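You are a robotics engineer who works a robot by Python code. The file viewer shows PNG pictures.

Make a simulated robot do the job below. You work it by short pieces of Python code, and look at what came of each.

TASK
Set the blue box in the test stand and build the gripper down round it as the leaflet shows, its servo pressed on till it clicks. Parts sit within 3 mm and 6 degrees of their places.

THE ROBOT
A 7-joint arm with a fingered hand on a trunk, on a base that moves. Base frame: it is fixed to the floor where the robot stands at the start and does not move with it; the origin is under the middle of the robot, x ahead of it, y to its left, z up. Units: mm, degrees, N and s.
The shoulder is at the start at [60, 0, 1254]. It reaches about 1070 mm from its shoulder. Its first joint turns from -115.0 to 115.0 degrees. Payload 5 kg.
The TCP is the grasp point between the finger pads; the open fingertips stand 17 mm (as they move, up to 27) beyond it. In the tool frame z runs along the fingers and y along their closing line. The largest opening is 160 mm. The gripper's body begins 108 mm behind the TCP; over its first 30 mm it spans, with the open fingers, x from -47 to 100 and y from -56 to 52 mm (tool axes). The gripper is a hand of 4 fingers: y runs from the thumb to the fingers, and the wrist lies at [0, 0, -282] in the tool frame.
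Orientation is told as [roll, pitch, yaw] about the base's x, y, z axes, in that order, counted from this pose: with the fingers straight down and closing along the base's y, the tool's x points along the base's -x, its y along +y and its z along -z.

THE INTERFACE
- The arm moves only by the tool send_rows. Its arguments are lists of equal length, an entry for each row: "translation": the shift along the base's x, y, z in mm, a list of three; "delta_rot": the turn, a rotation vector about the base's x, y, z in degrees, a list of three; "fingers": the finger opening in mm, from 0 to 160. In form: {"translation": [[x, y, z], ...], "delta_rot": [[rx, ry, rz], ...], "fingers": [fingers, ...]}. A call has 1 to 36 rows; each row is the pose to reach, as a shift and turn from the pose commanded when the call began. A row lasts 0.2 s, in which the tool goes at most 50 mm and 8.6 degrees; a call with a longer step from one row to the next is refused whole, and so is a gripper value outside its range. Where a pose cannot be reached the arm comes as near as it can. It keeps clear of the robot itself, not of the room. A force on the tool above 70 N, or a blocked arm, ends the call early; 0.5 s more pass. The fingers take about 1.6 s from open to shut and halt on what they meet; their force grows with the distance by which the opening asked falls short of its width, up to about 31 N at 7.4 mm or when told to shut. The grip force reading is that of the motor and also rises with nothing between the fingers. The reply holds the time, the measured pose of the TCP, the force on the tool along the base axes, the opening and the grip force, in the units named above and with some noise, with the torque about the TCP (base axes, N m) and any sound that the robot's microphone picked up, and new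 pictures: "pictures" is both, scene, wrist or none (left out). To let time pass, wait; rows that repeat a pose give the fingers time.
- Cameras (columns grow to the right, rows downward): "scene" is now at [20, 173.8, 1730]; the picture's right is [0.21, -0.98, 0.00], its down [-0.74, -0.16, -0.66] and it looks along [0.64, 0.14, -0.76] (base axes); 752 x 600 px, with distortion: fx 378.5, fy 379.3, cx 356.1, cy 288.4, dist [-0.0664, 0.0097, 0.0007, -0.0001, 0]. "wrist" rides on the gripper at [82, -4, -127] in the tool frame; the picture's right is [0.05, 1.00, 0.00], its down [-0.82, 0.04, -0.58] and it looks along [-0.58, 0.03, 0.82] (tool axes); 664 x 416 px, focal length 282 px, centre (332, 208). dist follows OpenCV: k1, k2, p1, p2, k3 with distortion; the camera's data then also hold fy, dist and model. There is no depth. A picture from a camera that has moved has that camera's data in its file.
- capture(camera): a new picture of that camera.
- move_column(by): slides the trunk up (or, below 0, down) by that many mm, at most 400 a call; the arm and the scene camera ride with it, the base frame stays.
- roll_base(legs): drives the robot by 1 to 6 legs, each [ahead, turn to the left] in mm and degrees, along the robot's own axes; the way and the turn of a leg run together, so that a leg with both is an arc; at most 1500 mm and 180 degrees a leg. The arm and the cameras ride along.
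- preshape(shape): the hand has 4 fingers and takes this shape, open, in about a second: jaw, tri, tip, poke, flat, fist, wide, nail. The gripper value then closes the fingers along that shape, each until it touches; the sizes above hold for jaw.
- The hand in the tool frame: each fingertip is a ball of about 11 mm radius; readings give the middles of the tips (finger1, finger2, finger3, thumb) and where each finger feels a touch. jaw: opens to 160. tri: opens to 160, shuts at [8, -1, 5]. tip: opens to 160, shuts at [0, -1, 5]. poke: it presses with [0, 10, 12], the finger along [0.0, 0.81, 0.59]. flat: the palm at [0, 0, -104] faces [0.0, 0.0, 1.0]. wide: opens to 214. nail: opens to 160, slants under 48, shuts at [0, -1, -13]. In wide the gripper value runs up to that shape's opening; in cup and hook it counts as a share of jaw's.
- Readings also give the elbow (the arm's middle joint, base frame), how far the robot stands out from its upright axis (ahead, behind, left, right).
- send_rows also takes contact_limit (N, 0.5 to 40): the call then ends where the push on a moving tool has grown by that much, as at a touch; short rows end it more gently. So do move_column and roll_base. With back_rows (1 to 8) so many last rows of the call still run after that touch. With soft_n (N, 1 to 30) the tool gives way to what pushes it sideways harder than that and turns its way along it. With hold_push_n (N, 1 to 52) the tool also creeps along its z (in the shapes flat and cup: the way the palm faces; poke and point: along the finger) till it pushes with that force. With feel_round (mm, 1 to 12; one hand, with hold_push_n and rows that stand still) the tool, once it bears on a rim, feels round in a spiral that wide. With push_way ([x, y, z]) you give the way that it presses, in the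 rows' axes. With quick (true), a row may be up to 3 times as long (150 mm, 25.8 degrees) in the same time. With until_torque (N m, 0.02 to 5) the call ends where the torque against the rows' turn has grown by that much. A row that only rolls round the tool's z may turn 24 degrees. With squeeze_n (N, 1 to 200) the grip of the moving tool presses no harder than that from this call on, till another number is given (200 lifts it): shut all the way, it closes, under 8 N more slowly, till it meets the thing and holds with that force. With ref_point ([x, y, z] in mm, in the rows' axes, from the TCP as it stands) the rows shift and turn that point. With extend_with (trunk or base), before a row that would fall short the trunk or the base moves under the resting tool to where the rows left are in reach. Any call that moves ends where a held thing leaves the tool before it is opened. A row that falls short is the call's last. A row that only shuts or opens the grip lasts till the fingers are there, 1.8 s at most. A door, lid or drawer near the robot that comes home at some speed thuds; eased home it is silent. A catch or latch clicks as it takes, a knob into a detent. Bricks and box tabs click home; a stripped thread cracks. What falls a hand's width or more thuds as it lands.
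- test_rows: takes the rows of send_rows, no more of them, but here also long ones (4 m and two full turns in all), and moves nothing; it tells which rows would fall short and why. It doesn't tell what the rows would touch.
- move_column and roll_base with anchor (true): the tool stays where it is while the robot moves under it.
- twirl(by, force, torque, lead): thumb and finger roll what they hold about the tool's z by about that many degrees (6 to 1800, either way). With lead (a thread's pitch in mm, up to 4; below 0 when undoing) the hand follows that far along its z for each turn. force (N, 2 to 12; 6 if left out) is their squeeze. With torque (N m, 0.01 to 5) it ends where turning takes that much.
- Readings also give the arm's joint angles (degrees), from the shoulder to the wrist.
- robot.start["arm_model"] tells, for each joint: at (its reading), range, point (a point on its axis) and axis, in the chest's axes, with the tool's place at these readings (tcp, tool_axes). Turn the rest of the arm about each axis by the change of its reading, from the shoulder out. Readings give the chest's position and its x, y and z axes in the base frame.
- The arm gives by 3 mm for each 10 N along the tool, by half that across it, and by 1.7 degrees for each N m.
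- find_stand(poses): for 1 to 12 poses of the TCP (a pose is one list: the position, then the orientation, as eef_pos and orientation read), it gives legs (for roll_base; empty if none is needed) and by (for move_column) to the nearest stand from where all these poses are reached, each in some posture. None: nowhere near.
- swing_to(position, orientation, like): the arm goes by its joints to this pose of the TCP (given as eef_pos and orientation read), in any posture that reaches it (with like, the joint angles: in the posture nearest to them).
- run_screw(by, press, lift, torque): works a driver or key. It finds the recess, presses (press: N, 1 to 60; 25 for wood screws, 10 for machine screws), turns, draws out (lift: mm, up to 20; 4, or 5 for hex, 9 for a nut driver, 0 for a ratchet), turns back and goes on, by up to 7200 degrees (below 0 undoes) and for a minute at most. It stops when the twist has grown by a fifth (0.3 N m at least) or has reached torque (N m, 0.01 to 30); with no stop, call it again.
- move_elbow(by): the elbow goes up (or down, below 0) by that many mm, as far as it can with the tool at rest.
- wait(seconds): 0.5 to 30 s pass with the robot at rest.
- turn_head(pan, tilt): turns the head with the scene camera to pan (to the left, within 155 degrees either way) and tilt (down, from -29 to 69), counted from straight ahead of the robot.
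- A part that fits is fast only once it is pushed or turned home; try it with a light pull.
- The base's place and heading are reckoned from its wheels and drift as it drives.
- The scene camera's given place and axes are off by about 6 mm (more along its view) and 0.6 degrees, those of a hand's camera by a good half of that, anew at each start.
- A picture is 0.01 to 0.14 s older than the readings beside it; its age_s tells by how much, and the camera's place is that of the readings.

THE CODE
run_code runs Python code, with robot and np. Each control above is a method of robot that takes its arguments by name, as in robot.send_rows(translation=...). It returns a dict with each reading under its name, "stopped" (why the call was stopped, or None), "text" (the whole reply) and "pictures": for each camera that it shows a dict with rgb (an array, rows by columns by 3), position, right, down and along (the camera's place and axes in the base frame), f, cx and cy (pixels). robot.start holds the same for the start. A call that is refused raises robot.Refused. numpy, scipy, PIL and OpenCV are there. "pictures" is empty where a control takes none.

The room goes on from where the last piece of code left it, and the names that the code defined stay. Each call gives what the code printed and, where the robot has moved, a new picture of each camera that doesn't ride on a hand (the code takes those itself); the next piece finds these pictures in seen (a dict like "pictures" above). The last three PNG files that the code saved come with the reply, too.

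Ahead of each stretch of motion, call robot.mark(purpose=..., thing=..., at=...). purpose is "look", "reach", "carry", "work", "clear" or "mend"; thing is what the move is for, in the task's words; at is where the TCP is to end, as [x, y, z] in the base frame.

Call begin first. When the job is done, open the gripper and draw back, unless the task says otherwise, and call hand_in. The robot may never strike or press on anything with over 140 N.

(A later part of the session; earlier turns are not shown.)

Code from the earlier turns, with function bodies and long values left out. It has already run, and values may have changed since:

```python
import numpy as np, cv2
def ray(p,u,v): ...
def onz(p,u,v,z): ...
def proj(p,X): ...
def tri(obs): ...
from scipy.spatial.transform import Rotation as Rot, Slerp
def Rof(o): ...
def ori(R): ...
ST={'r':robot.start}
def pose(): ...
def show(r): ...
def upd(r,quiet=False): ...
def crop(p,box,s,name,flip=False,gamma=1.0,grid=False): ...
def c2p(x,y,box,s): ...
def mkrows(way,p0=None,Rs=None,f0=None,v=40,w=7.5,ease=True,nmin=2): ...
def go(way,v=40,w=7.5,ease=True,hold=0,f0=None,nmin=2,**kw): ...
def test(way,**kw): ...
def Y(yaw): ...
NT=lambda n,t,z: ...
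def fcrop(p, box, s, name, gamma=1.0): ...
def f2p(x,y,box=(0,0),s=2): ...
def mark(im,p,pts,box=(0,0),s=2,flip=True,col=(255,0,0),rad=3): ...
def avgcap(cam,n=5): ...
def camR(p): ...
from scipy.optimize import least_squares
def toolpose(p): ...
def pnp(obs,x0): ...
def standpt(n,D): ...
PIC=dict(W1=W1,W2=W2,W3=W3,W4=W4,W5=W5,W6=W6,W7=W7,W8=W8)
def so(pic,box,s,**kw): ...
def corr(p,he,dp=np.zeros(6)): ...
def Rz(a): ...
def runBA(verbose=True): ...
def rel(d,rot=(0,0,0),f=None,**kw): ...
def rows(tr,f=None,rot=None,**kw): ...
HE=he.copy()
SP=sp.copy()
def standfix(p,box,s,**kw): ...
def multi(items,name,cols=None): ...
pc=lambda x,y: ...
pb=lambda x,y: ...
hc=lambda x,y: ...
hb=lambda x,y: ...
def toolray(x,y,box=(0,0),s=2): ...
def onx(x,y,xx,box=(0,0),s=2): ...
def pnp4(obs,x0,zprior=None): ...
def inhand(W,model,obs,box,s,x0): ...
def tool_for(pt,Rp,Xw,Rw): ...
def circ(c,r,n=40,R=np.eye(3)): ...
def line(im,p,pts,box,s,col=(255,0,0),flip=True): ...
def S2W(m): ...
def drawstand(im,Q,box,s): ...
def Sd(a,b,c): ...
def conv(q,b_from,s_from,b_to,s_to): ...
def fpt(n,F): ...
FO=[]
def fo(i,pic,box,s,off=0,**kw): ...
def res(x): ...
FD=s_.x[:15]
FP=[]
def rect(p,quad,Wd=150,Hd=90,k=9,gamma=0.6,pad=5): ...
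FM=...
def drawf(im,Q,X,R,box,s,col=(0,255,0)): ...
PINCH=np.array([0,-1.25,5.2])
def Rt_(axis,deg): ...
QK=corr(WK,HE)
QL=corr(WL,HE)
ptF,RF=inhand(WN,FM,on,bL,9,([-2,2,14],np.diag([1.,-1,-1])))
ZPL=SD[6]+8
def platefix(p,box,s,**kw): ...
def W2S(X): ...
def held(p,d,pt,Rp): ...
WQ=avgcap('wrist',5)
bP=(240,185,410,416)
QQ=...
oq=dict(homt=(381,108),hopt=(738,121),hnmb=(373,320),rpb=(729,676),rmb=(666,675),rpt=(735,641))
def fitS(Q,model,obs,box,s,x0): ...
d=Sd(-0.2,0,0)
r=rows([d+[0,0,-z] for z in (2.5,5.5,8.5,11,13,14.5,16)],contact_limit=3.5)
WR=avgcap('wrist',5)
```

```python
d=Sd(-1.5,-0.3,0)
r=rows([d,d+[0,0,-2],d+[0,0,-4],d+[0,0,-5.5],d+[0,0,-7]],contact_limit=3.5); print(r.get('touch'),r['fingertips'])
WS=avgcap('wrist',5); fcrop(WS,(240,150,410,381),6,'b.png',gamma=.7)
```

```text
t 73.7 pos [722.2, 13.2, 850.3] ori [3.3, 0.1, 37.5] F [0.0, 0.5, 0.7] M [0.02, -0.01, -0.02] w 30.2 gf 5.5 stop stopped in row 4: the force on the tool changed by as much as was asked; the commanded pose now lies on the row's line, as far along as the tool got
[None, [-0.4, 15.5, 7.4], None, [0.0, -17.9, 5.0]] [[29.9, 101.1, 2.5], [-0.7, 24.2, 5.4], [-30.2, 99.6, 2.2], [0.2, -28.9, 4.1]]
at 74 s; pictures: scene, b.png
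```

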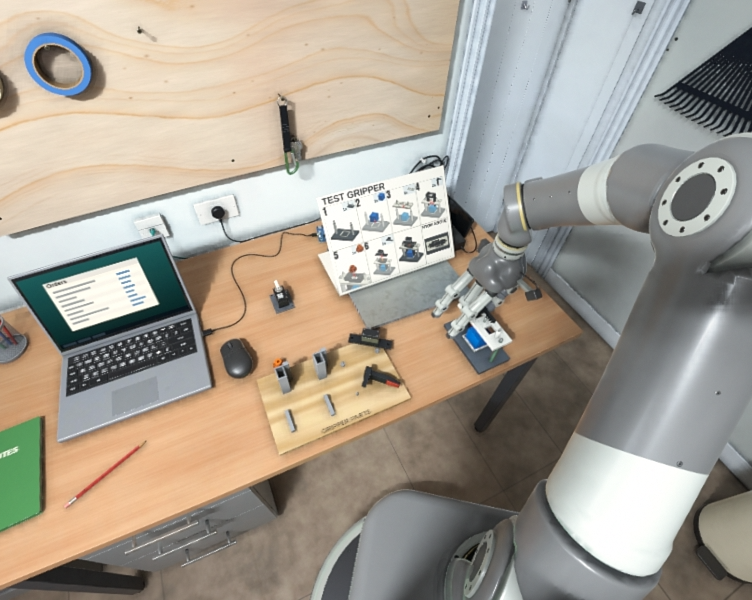

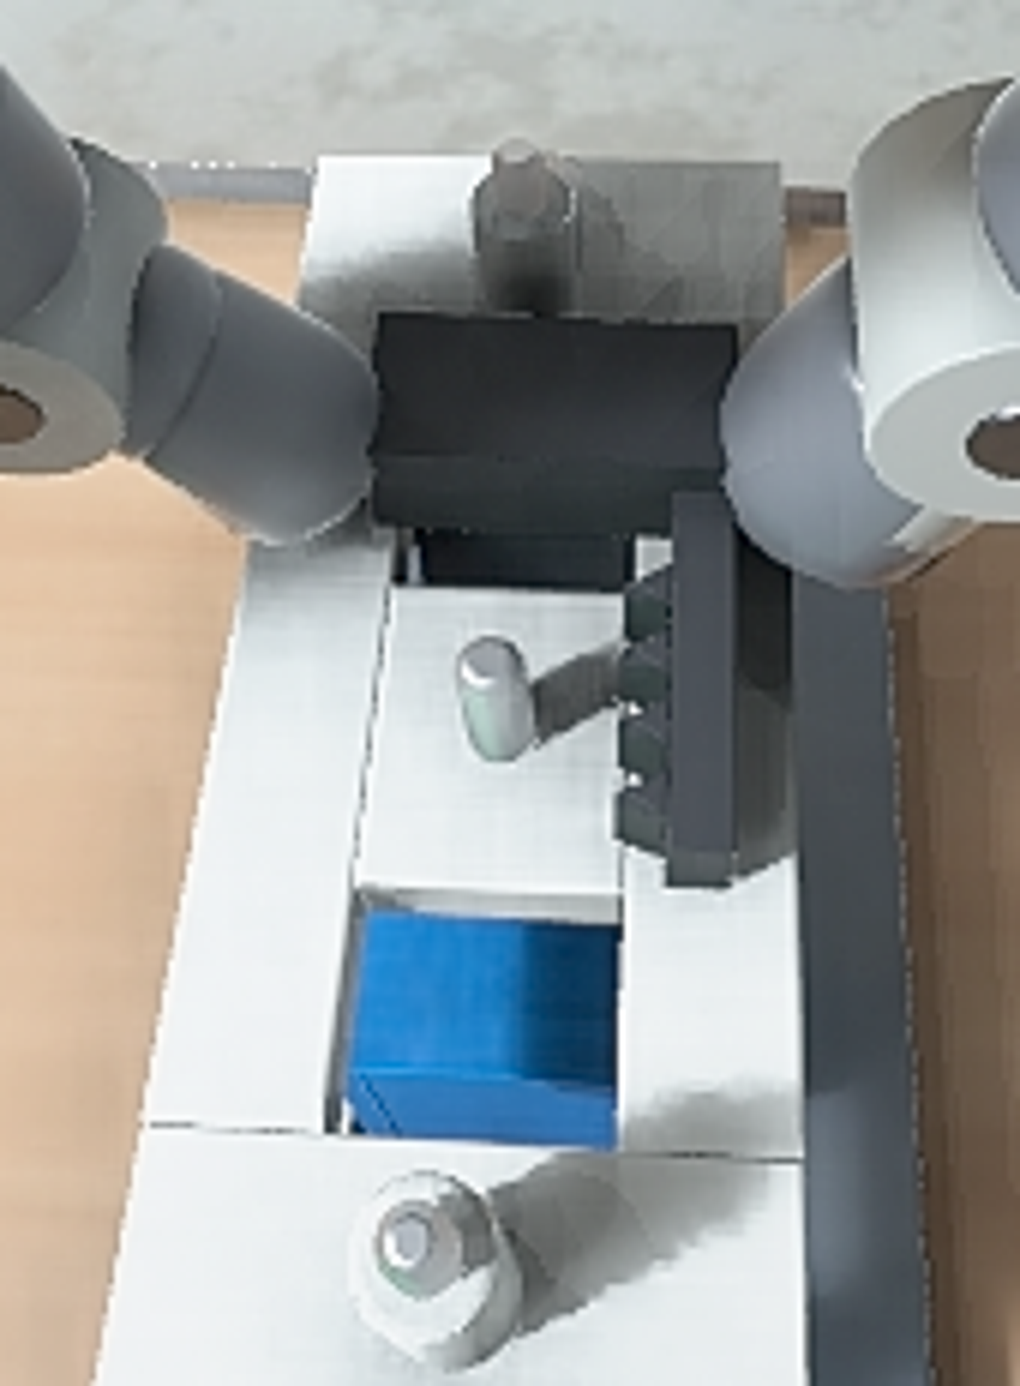

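```python
bS=(240,150,410,381)
QS,d=platefix(WS,bS,6,wF_NL=(392,586),wF_NR=(624,595),wN_FL=(356,885),wN_FR=(619,898),wN_NL=(324,1131),wN_NR=(617,1150),seNL=(144,1123),seNR=(804,1160),cFL=(319,155),cFR=(780,162),pinC=(487,657))
def onS(Q,q,box,s,h=0): return W2S(onz(Q,*f2p(*q,box,s),SP[2]+ZPL+h))-[0,0,ZPL]
for h in (0,3,6):
    print(h,{k:onS(QS,q,bS,6,h).round(1).tolist()[:2] for k,q in dict(hnmb=(373,526),rpb=(729,886),rmb=(666,884)).items()},{k:onS(QS,q,bS,6,h+13.3).round(1).tolist()[:2] for k,q in dict(homt=(378,313),hopt=(737,326)).items()})
print({k:onS(QS,q,bS,6).round(1).tolist()[:2] for k,q in dict(wF_NL=(392,586),wF_NR=(624,595),wN_FL=(356,885),wN_FR=(619,898),wN_NL=(324,1131),wN_NR=(617,1150),seNL=(144,1123),seNR=(804,1160),cFL=(319,155),cFR=(780,162)).items()})
X,R=held(WS,d,ptF,RF)
Pt,Rt=toolpose(WS); print('tcp over plate',W2S(Pt+d[:3])-[0,0,ZPL], Pt)
fcrop(WS,(290,220,390,310),12,'b.png',gamma=.55)
```

```text
dp [-2.04, -2.32, 1.32, 0.15, -0.38, -0.01] res [-0.3, 0.4, -1.1, 0.8, -0.1, 0.6, -0.2, 0.9, -0.2, -0.9, 0.9, -0.3, -0.8, -0.6, 1.3, -0.2, -0.8, 0.2, 1.3, 0.8, -0.1, -1.1]
0 {'hnmb': [20.8, 14.3], 'rpb': [-13.6, -20.8], 'rmb': [-13.6, -15.4]} {'homt': [37.3, 13.9], 'hopt': [36.4, -21.3]}
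3 {'hnmb': [19.1, 13.7], 'rpb': [-14.5, -20.7], 'rmb': [-14.6, -15.4]} {'homt': [35.1, 13.2], 'hopt': [34.2, -21.2]}
6 {'hnmb': [17.5, 13.1], 'rpb': [-15.5, -20.6], 'rmb': [-15.5, -15.4]} {'homt': [32.9, 12.6], 'hopt': [32.0, -21.1]}
{'wF_NL': [14.2, 11.6], 'wF_NR': [14.0, -10.9], 'wN_FL': [-14.8, 11.5], 'wN_FR': [-15.0, -11.4], 'wN_NL': [-34.6, 11.6], 'wN_NR': [-34.9, -11.9], 'seNL': [-34.7, 26.4], 'seNR': [-34.9, -26.6], 'cFL': [69.8, 26.5], 'cFR': [69.3, -26.8]}
held in stand frame [26.  -0.3  5.9] [  -0.1    0.6 -179.8]
tcp over plate [23.7 -1.9 20.1] [724.2  13.5 848.3]
at 74 s; pictures: b.png
```

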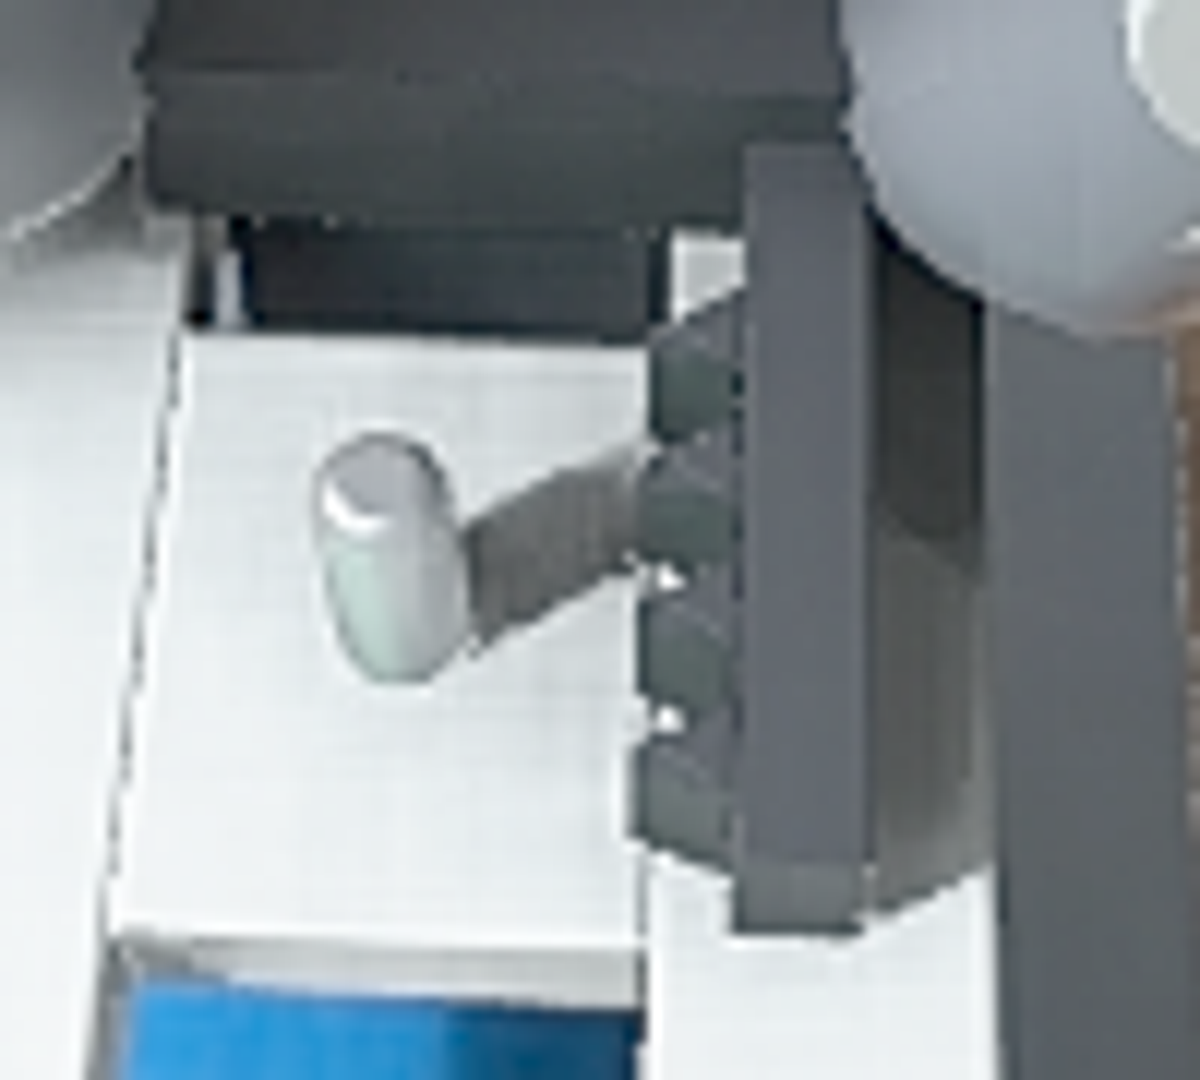

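```python
robot.mark(purpose='clear',thing='gripper finger',at=[705,25,895])
r=rows([[0,0,0],[0,0,0],[0,0,8],[0,0,24],[-6,4,40],[-14,8,46]],f=[38,46,50,52,56,60],squeeze_n=200)
WT=avgcap('wrist',5); bT=(260,190,420,400); fcrop(WT,bT,6,'b.png',gamma=.7)
fcrop(WT,(0,0,664,416),2,'a.png',gamma=.8)
```

```text
t 76.1 pos [708.6, 21.4, 894.6] ori [3.1, 0.1, 37.4] F [-0.4, -0.5, -0.3] M [-0.01, -0.03, -0.03] w 60.0 gf 0.1 stop None
at 76 s; pictures: scene, b.png, a.png
```

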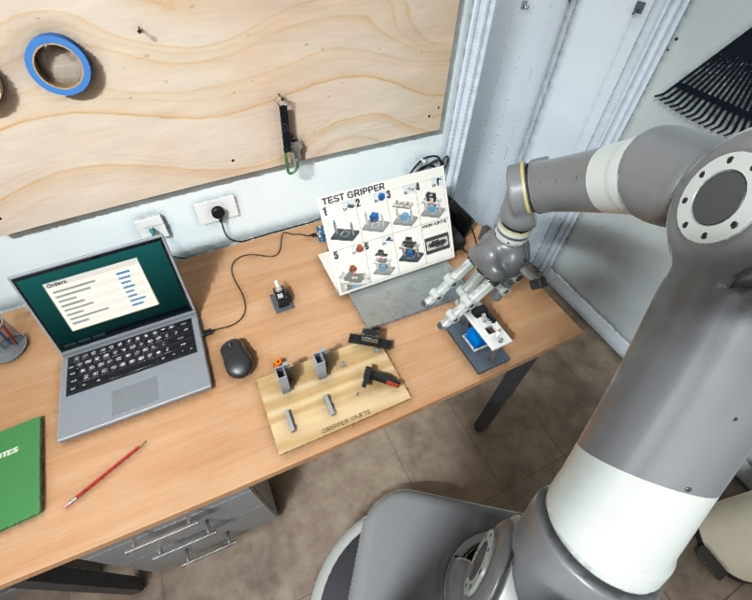

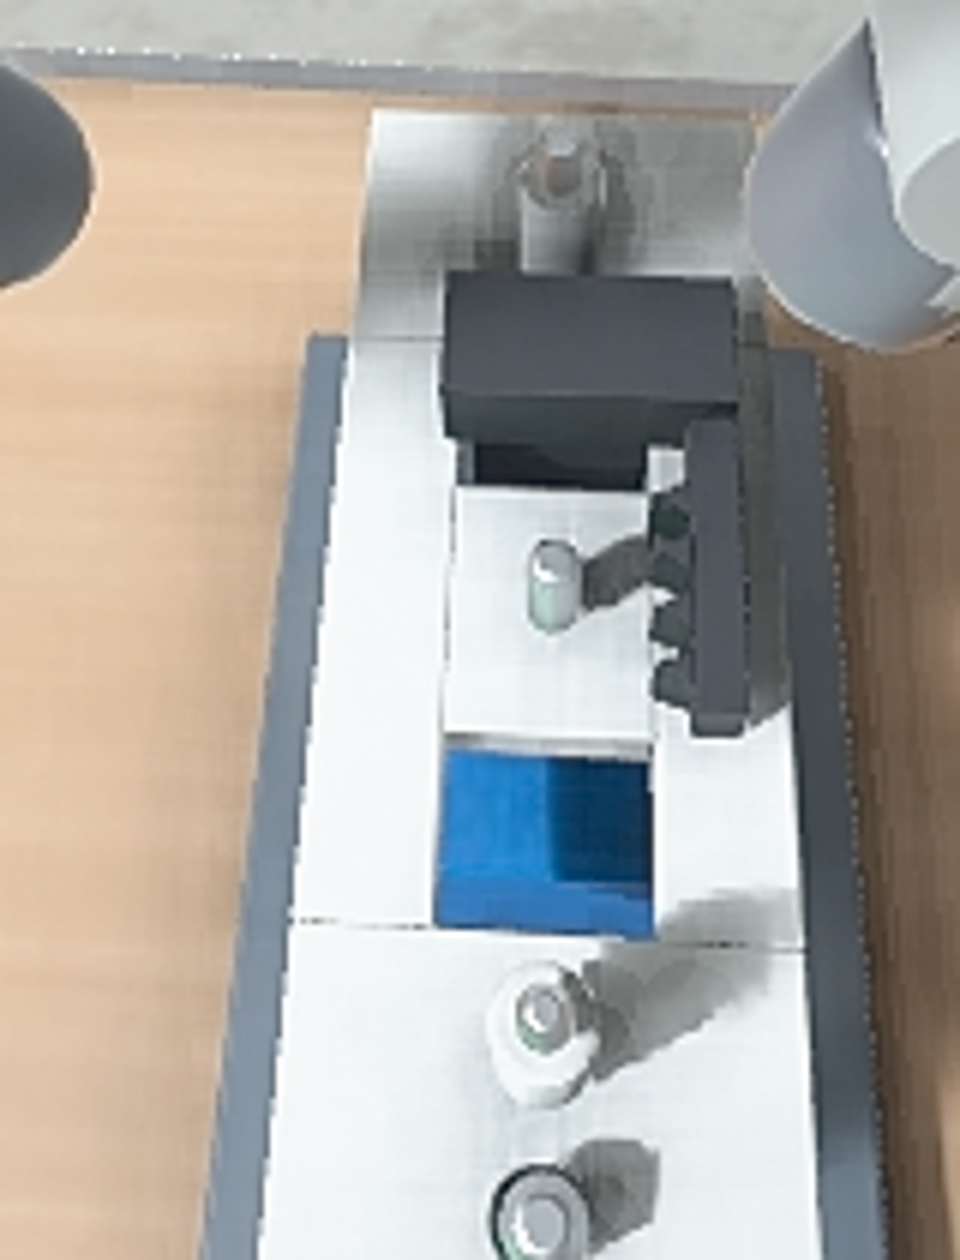

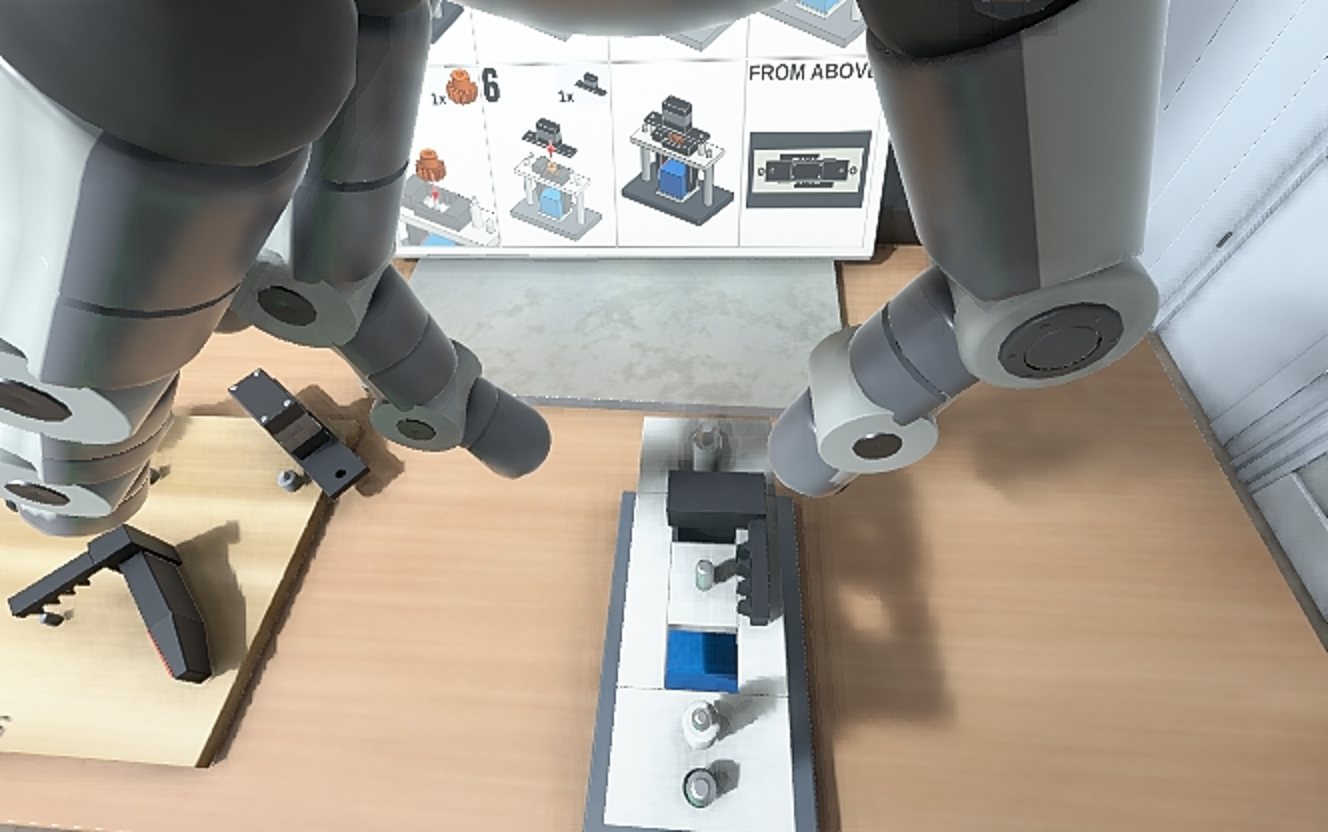

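```python
QT,d=platefix(WT,bT,6,wF_NL=(456,485),wF_NR=(648,492),wN_FL=(444,731),wN_FR=(655,740),wN_NL=(433,925),wN_NR=(657,940),seNL=(291,918),seNR=(805,949),cFL=(371,110),cFR=(755,118),seFL=(353,337),pinC=(552,560))
ot=dict(homt=(446,270),hopt=(736,278),hnmt=(439,392),hnpt=(741,402),hnmb=(445,438),rpb=(744,737),rmb=(691,735),rpt=(749,711),rmt=(692,708))
def res(x):
    return np.concatenate([proj(QT,S2W(np.r_[x[:2],ZPL]+Rz(x[2])@(FM[k]*[x[3],x[4],x[5]])))[0]-f2p(*q,bT,6) for k,q in ot.items()])
s_=least_squares(res,[28,0,180,1,1,1]); print(s_.x.round(3).tolist(),np.sqrt(np.mean(s_.fun**2)))
print({k:onS(QT,q,bT,6).round(1).tolist()[:2] for k,q in ot.items() if k[-1]=='b'})
# holder 2 from three views
hk=lambda x,y:(QK,*f2p(x,y,(90,215),6))
QLs=QL
for n,a,b,c in [('h2FL',(234,652),(1055,548),(381,868)),('h2NL',(255,837),(1140,660),(479,1042)),('h2FR',(499,665),(1265,462),(664,626)),('h2post',(635,995),(1457,634),(890,830))]:
    print(n,tri([hc(*a),hb(*b),hk(*c)]),onz(*hc(*a),819.5),onz(*hk(*c),819.5))
for q in [(262,673),(478,686),(514,824),(284,810),(520,853)]: print(onz(*hc(*q),819.5))
```

```text
dp [-1.32, -2.73, 2.83, 0.19, -0.21, 0.1] res [-0.4, 0.2, -0.1, 0.2, -0.2, 0.4, 0.4, 0.2, -0.3, -0.8, 0.2, -0.4, -1.1, -0.7, 1.3, -0.2, -0.8, 0.3, 1.1, 0.5, -0.2, 1.2, 0.1, -0.4]
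[29.319, -0.262, 179.63, 1.036, 1.064, 1.037] 0.26032536004302537
{'hnmb': [20.4, 13.4], 'rpb': [-13.9, -21.6], 'rmb': [-13.9, -15.8]}
h2FL (array([523. , 341.9, 817.9]), [1.5, 1.6, 0.4]) [524.2 342.  819.5] [524.2 341.2 819.5]
h2NL (array([534.3, 326.6, 818.3]), [0.9, 1.2, 0.8]) [534.9 326.7 819.5] [535.6 325.9 819.5]
h2FR (array([546.2, 359.7, 817.4]), [1.3, 1.6, 0.8]) [547.  359.2 819.5] [547.9 358.4 819.5]
h2post (array([569.3, 337.5, 817.6]), [1.1, 1.3, 0.8]) [569.6 337.4 819.5] [570.5 336.5 819.5]
[527.6 341.9 819.5]
[546.1 355.6 819.5]
[554.6 344.7 819.5]
[536.  330.9 819.5]
[556.1 342.5 819.5]
at 76 s; pictures: none, as the robot has not moved
```

```python
FD=FD*1.04; FM={n:fpt(n,FD) for n in FM}
fo(0,'WT',(0,0),2,0) ; PIC['WT']=WT
names=['WA','WB','WG','W8','WJ']
def res(x):
    dp=x[6:].reshape(-1,6); Q={n:corr(PIC[n],HE,dp[i]) for i,n in enumerate(names)}
    Rm=Rot.from_rotvec(x[3:6],degrees=True).as_matrix()
    o=[(proj(Q[pn],x[:3]+Rm@FM[n])[0]-[u,v])/0.6 for i,pn,n,u,v in FO if i==0]
    return np.concatenate(o+[(dp/np.array([1.2,1.2,1.2,.15,.15,.15])).ravel()])
s_=least_squares(res,np.r_[FP[0][0],Rot.from_matrix(FP[0][1]).as_rotvec(degrees=True),np.zeros(30)])
X2,R2=s_.x[:3],Rot.from_rotvec(s_.x[3:6],degrees=True).as_matrix(); print(X2,Rot.from_matrix(R2).as_euler('xyz',degrees=True),np.sqrt(np.mean(s_.fun**2)),[(X2+R2@FM[k])[2].round(1) for k in('homb','som1','tom')])
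h1=[[onz(*hc(*q),818.5) for q in [(171,72),(334,78),(353,158),(184,152)]],[onz(*hk(*q),818.5) for q in [(85,272),(279,141),(327,213),(129,353)]]]
for h in h1: print(np.array(h),np.mean(h,0))
H1=np.mean(h1,(0,1)); 
th=np.radians(25)
Rtp=np.array([[0,np.sin(th),-np.cos(th)],[1,0,0],[0,-np.cos(th),-np.sin(th)]]).T   # tool axes in the part frame
PP=np.array([0,2.5,-27.5])
Rg2=R2@Rtp; Pg2=X2+R2@PP-Rg2@PINCH; print(Pg2,ori(Rg2))
RH=Rz(126.5); XH=H1+RH@np.array([-3,0,40]); Rh=RH@Rtp; Ph=XH+RH@PP-Rh@PINCH; print(Ph,ori(Rh))
w1=[([600,190,880],Y(70),50),(Pg2-45*Rg2[:,2],Rg2,40),(Pg2,Rg2,30)]
test(w1)
w2=w1+[(Pg2+[0,0,60],Rg2,0),(Ph+[0,-40,80],Rh,0),(Ph+[0,0,45],Rh,0),(Ph,Rh,0)]
test(w2,v=100,w=15)
```

```text
[552.8 236.6 756.4] [ 85.9  -0.5 174.3] 0.7256620961711311 [np.float64(742.9), np.float64(742.0), np.float64(743.1)]
[[477.6 410.3 818.5]
 [495.9 424.2 818.5]
 [504.3 412.9 818.5]
 [486.1 399.  818.5]] [491.  411.6 818.5]
[[476.8 410.1 818.5]
 [495.2 423.8 818.5]
 [503.2 412.6 818.5]
 [484.9 398.8 818.5]] [490.  411.3 818.5]
[549.  211.1 761.8] [ 0.5 20.8 84.5]
[485.7 405.7 833.2] [  0.  -65.   36.5]
every row is in reach
fingertips at the last pose, as now bent (base frame): [[423.0, 201.0, 788.0], [509.0, 213.0, 757.0], [428.0, 257.0, 767.0], [590.0, 205.0, 758.0]]
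would fall short: row 10, 11, 12, 13, 14 (row 10: joint 4 at its end (1 is at the shoulder); short by 20.0 mm and 10.0 degrees; the last pose is in reach with the trunk moved by 50.0 mm; with extend_with the robot looks for a place from which the rows are in reach)
fingertips at the last pose, as now bent (base frame): [[390.0, 489.0, 813.0], [466.0, 441.0, 831.0], [410.0, 505.0, 868.0], [513.0, 374.0, 832.0]]
at 76 s; pictures: scene
```

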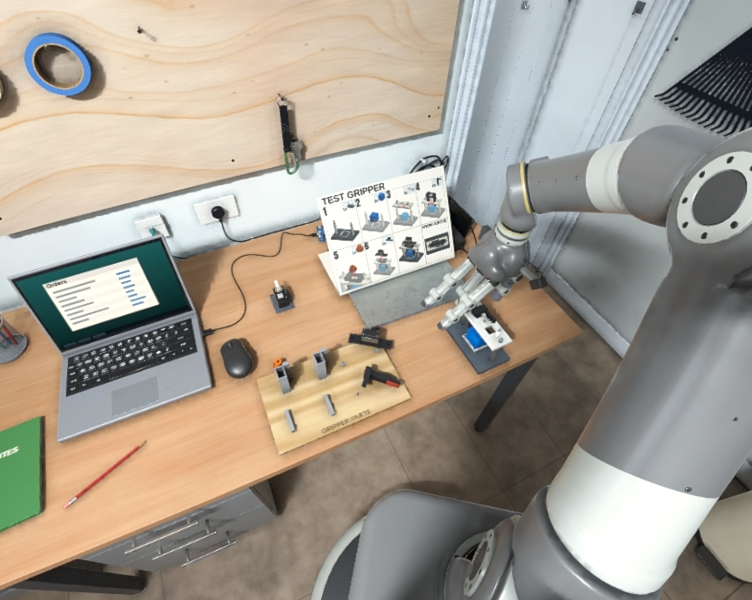

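```python
FD=FD/1.04*1.018; FD[2]=-13.6; FD[3]=20.5; FD[6]=15.2; FM={n:fpt(n,FD) for n in FM}
def res(x):
    dp=x[6:].reshape(-1,6); Q={n:corr(PIC[n],HE,dp[i]) for i,n in enumerate(names)}
    Rm=Rot.from_rotvec(x[3:6],degrees=True).as_matrix()
    o=[(proj(Q[pn],x[:3]+Rm@FM[n])[0]-[u,v])/0.6 for i,pn,n,u,v in FO if i==0]
    return np.concatenate(o+[(dp/np.array([1.2,1.2,1.2,.15,.15,.15])).ravel(),[((x[:3]+Rm@FM['som1'])[2]-749)/.5]])
s_=least_squares(res,np.r_[FP[0][0],Rot.from_matrix(FP[0][1]).as_rotvec(degrees=True),np.zeros(30)])
X2,R2=s_.x[:3],Rot.from_rotvec(s_.x[3:6],degrees=True).as_matrix(); print(X2,Rot.from_matrix(R2).as_euler('xyz',degrees=True),np.sqrt(np.mean(s_.fun**2)),[(X2+R2@FM[k])[2].round(1) for k in('homb','som1','tom')])
Rg2=R2@Rtp; Pg2=X2+R2@PP-Rg2@PINCH; print(Pg2,ori(Rg2))
robot.mark(purpose='reach',thing='lying gripper finger',at=Pg2.round().tolist())
Rmid=Slerp([0,1],Rot.from_matrix([pose()[1],Rg2]))(0.7).as_matrix()
r=go([([600,180,885],Rmid,46),(Pg2-75*Rg2[:,2],Rg2,40),(Pg2-48*Rg2[:,2],Rg2,36)],hold=1)
print(r['joint angles'])
WU=avgcap('wrist',5); QU=corr(WU,HE)
fcrop(WU,(0,0,664,416),2,'a.png',gamma=.8)
bU=(235,180,385,370); im=fcrop(WU,bU,6,None,gamma=.5); im2=im.copy(); drawf(im2,QU,X2,R2,bU,6); multi([im,im2],'b.png')
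```

```text
[553.5 232.7 762.6] [ 85.6  -0.5 174.2] 0.5858166494786782 [np.float64(748.9), np.float64(748.3), np.float64(749.3)]
[549.7 207.2 767.8] [ 0.6 20.6 84.4]
t 78.8 pos [552.4, 224.7, 814.8] ori [0.6, 20.6, 84.2] F [0.6, 0.4, -0.8] M [0.02, 0.01, 0.03] w 34.3 gf 0.1 stop None
[-14.0, 34.2, 32.3, 113.3, -54.7, 70.6, -125.1]
at 79 s; pictures: scene, a.png, b.png
```

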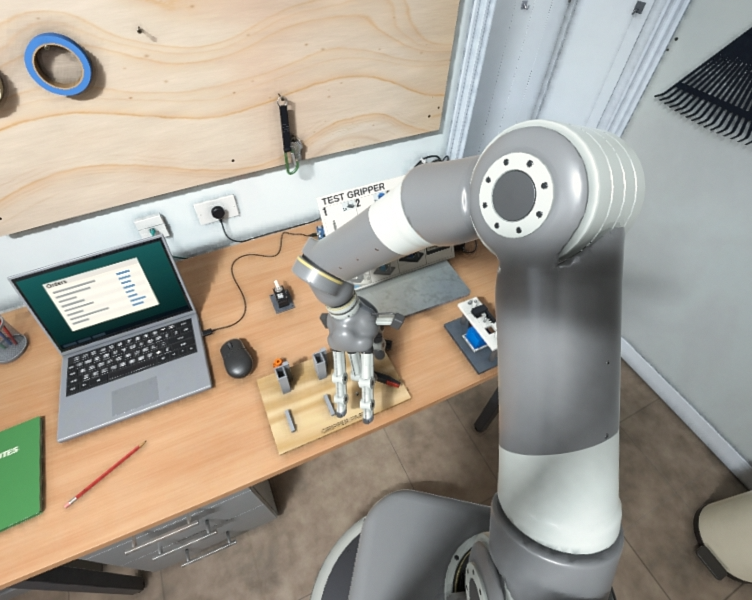

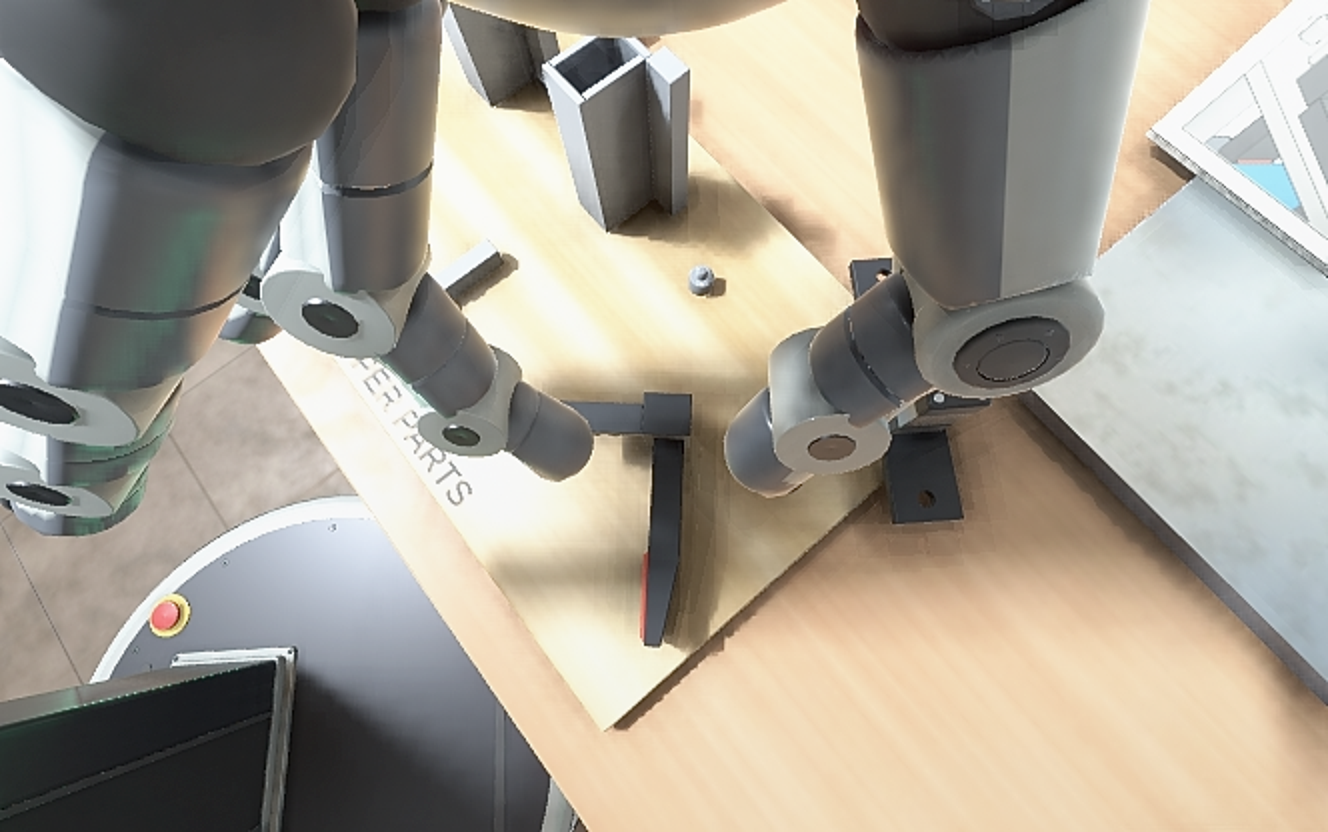

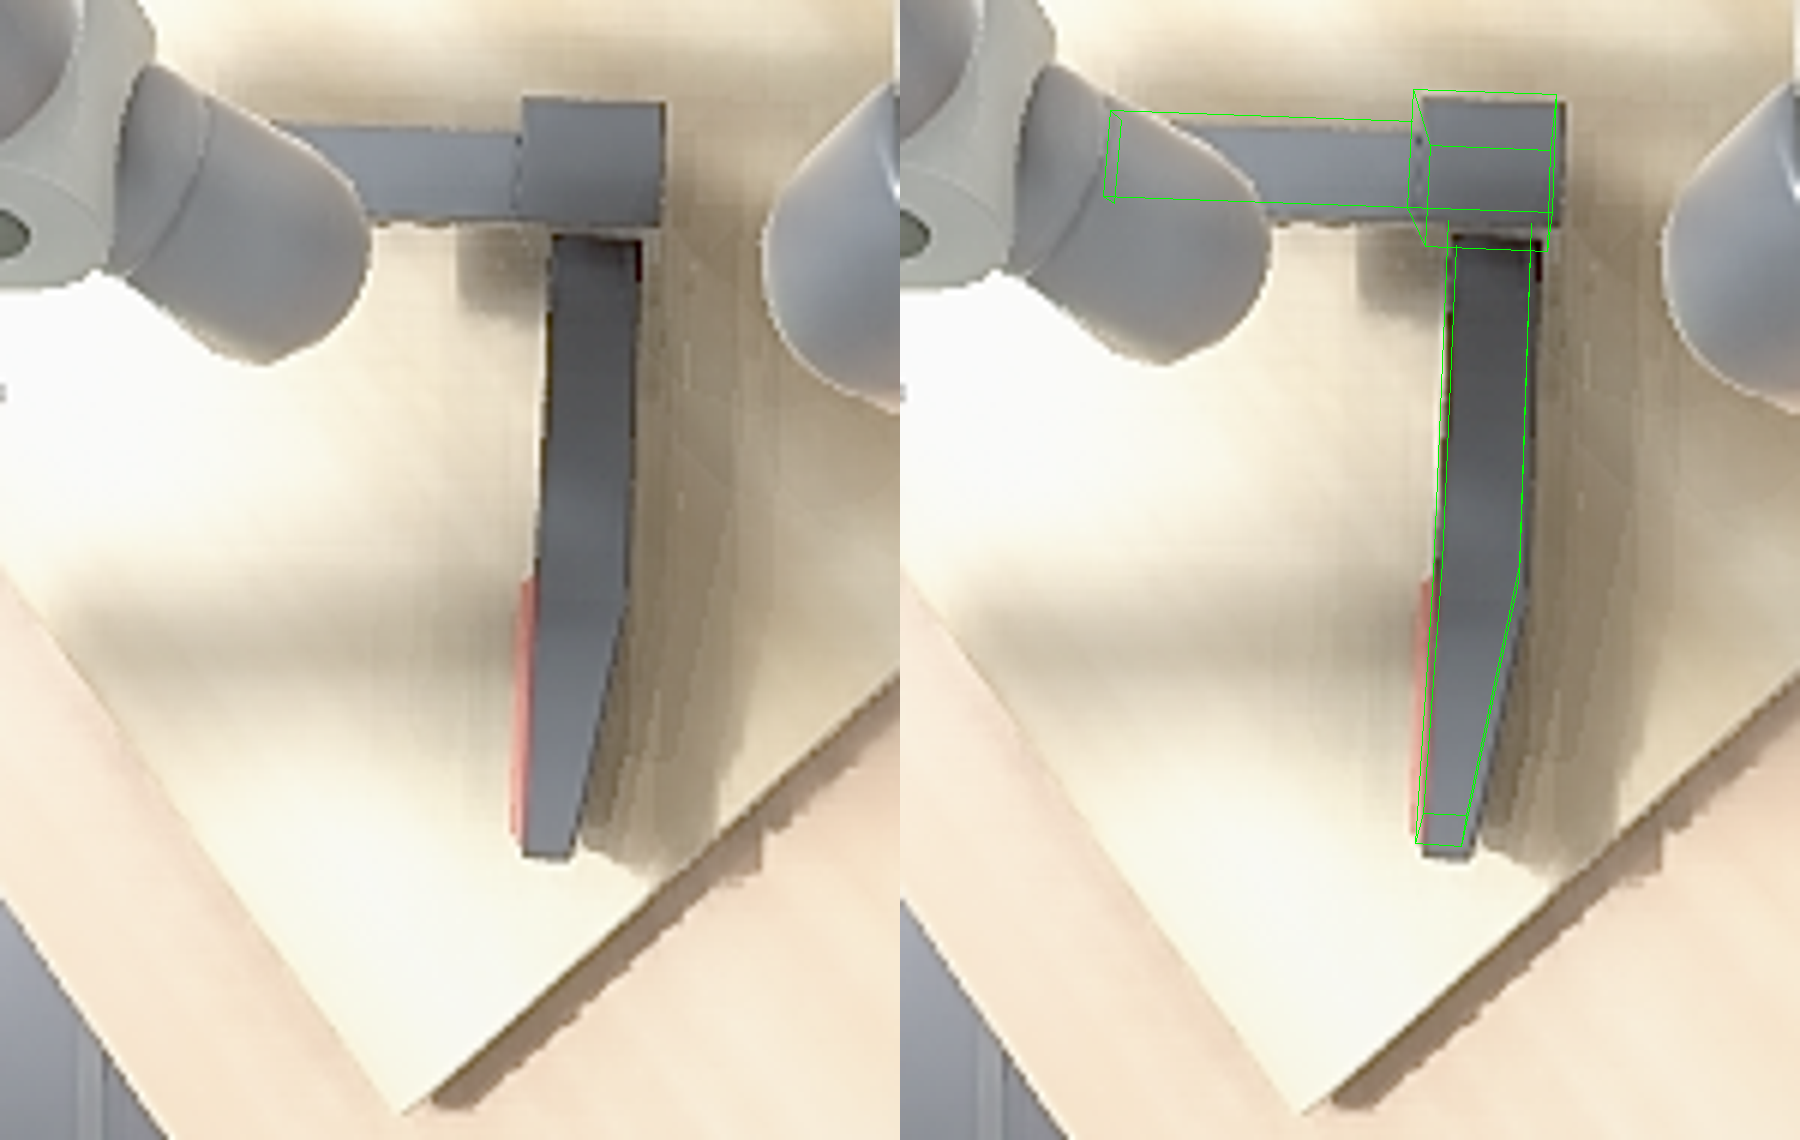

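```python
Pt,Rt=toolpose(WU)
X2b=X2+R2@np.array([-1.0,0,-1.3]); PP=np.array([0,3.5,-27.5])
d=X2b+R2@PP-Rg2@PINCH-Pt; print(d)
P,R=pose()
r=go([(P+d,Rg2,27)],v=12,contact_limit=4); print(r['fingertips'],r.get('touch'))
WV=avgcap('wrist',5); QV=corr(WV,HE)
bV=(245,130,415,340); im=fcrop(WV,bV,5,None,gamma=.5); im2=im.copy(); drawf(im2,QV,X2b,R2,bV,5); multi([im,im2],'b.png')
Pt,Rt=toolpose(WV); print('pinch in part frame',R2.T@(Pt+Rt@PINCH-X2b))
```

```text
[ -0.2 -18.3 -45.6]
t 81.2 pos [552.0, 205.9, 768.7] ori [0.6, 20.6, 84.7] F [-0.3, 1.5, 4.3] M [0.05, -0.07, 0.01] w 27.7 gf 0.2 stop None
[[30.7, 122.9, -13.1], [0.0, 24.7, 6.7], [-30.4, 124.8, -14.9], [-1.3, -26.1, 4.5]] [None, None, None, [-8.1, -29.5, 18.2]]
pinch in part frame [ -1.1   4.7 -28.8]
at 81 s; pictures: scene, b.png
```

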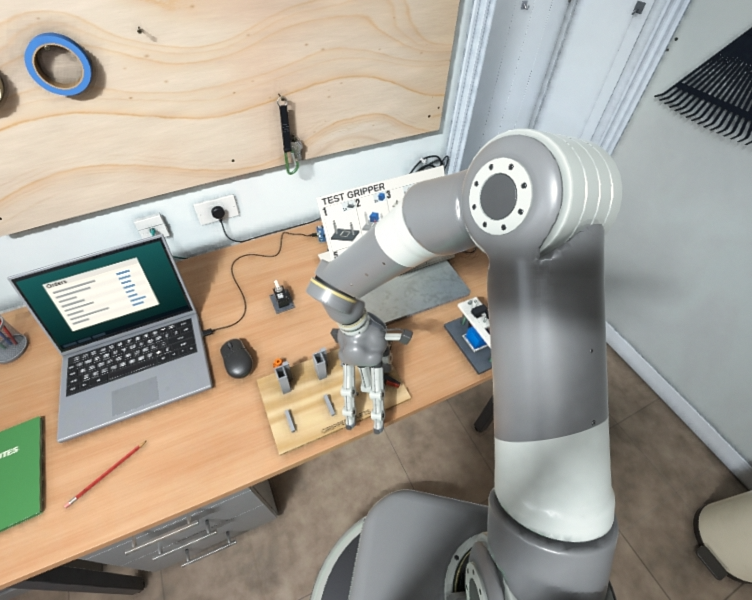

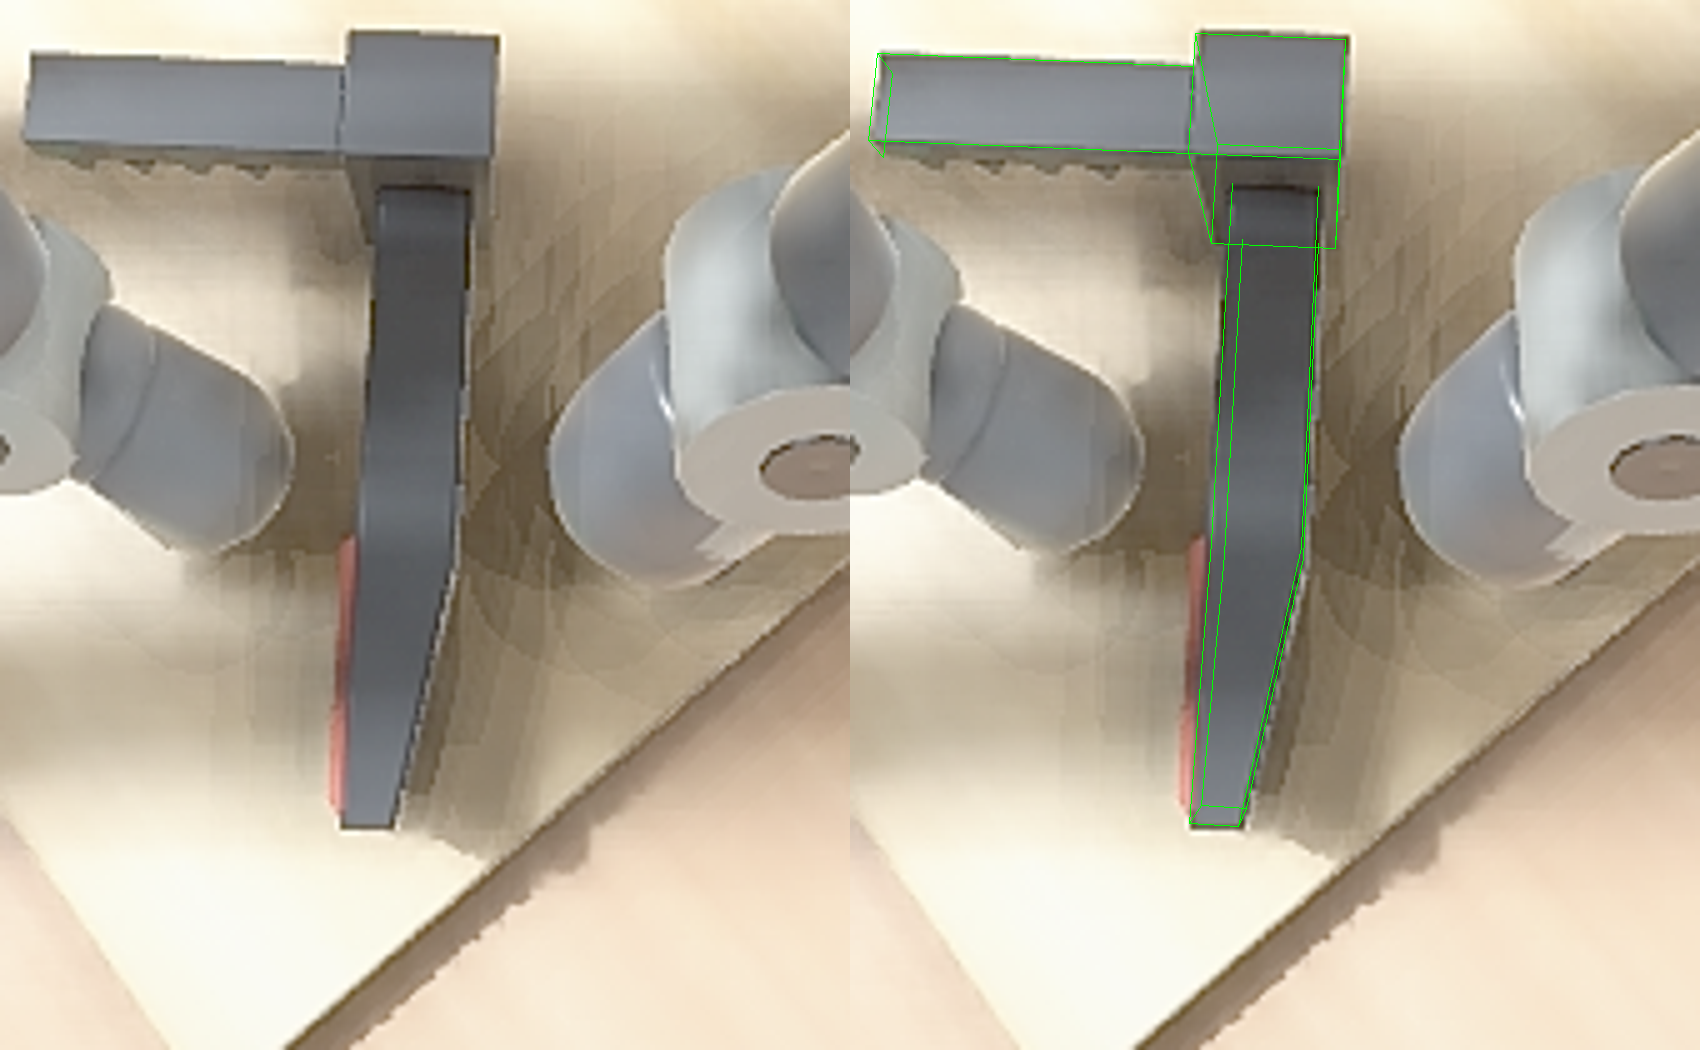

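```python
d=R2@np.array([0.8,0,4.5])+[0,0,2.0]
r=rows([d,d],f=[19,19],squeeze_n=7.5); print(r.get('touch'))
r=rows([[0,0,0]],f=[0],squeeze_n=7.5); print(r['fingertips'],r.get('touch'))
robot.mark(purpose='carry',thing='gripper finger',at=Ph.round().tolist())
if r['gripper_width']>3:
    r=rows([[0,0,4],[0,0,12],[0,0,22]]); print(r['fingertips'],r.get('touch'))
WW=avgcap('wrist',5); fcrop(WW,bV,6,'b.png',gamma=.5)
```

```text
t 82.1 pos [549.9, 209.5, 770.3] ori [0.7, 20.6, 84.7] F [0.3, -0.5, -0.3] M [-0.01, -0.01, 0.0] w 17.4 gf 0.0 stop None
[None, [0.3, 4.2, 2.9], None, [0.1, -7.4, 2.6]]
t 83.6 pos [550.1, 209.5, 770.3] ori [0.7, 20.7, 84.7] F [-0.2, 0.3, -0.5] M [0.0, 0.03, -0.04] w 5.6 gf 7.3 stop None
[[30.0, 110.0, -3.0], [-0.6, 12.9, 5.5], [-30.1, 106.6, -1.2], [0.2, -15.8, 3.6]] [None, [0.0, 5.5, 5.9], None, [0.3, -5.0, 3.8]]
t 84.7 pos [552.7, 208.2, 790.0] ori [0.7, 20.6, 84.7] F [0.4, -0.6, -0.9] M [0.01, -0.02, 0.02] w 5.3 gf 8.0 stop None
[[30.2, 98.2, 3.0], [-0.6, 12.9, 5.5], [-30.2, 105.2, 1.0], [0.2, -15.8, 3.6]] [None, [-0.1, 5.1, 5.9], None, [0.5, -6.6, 4.4]]
at 85 s; pictures: scene, b.png
```

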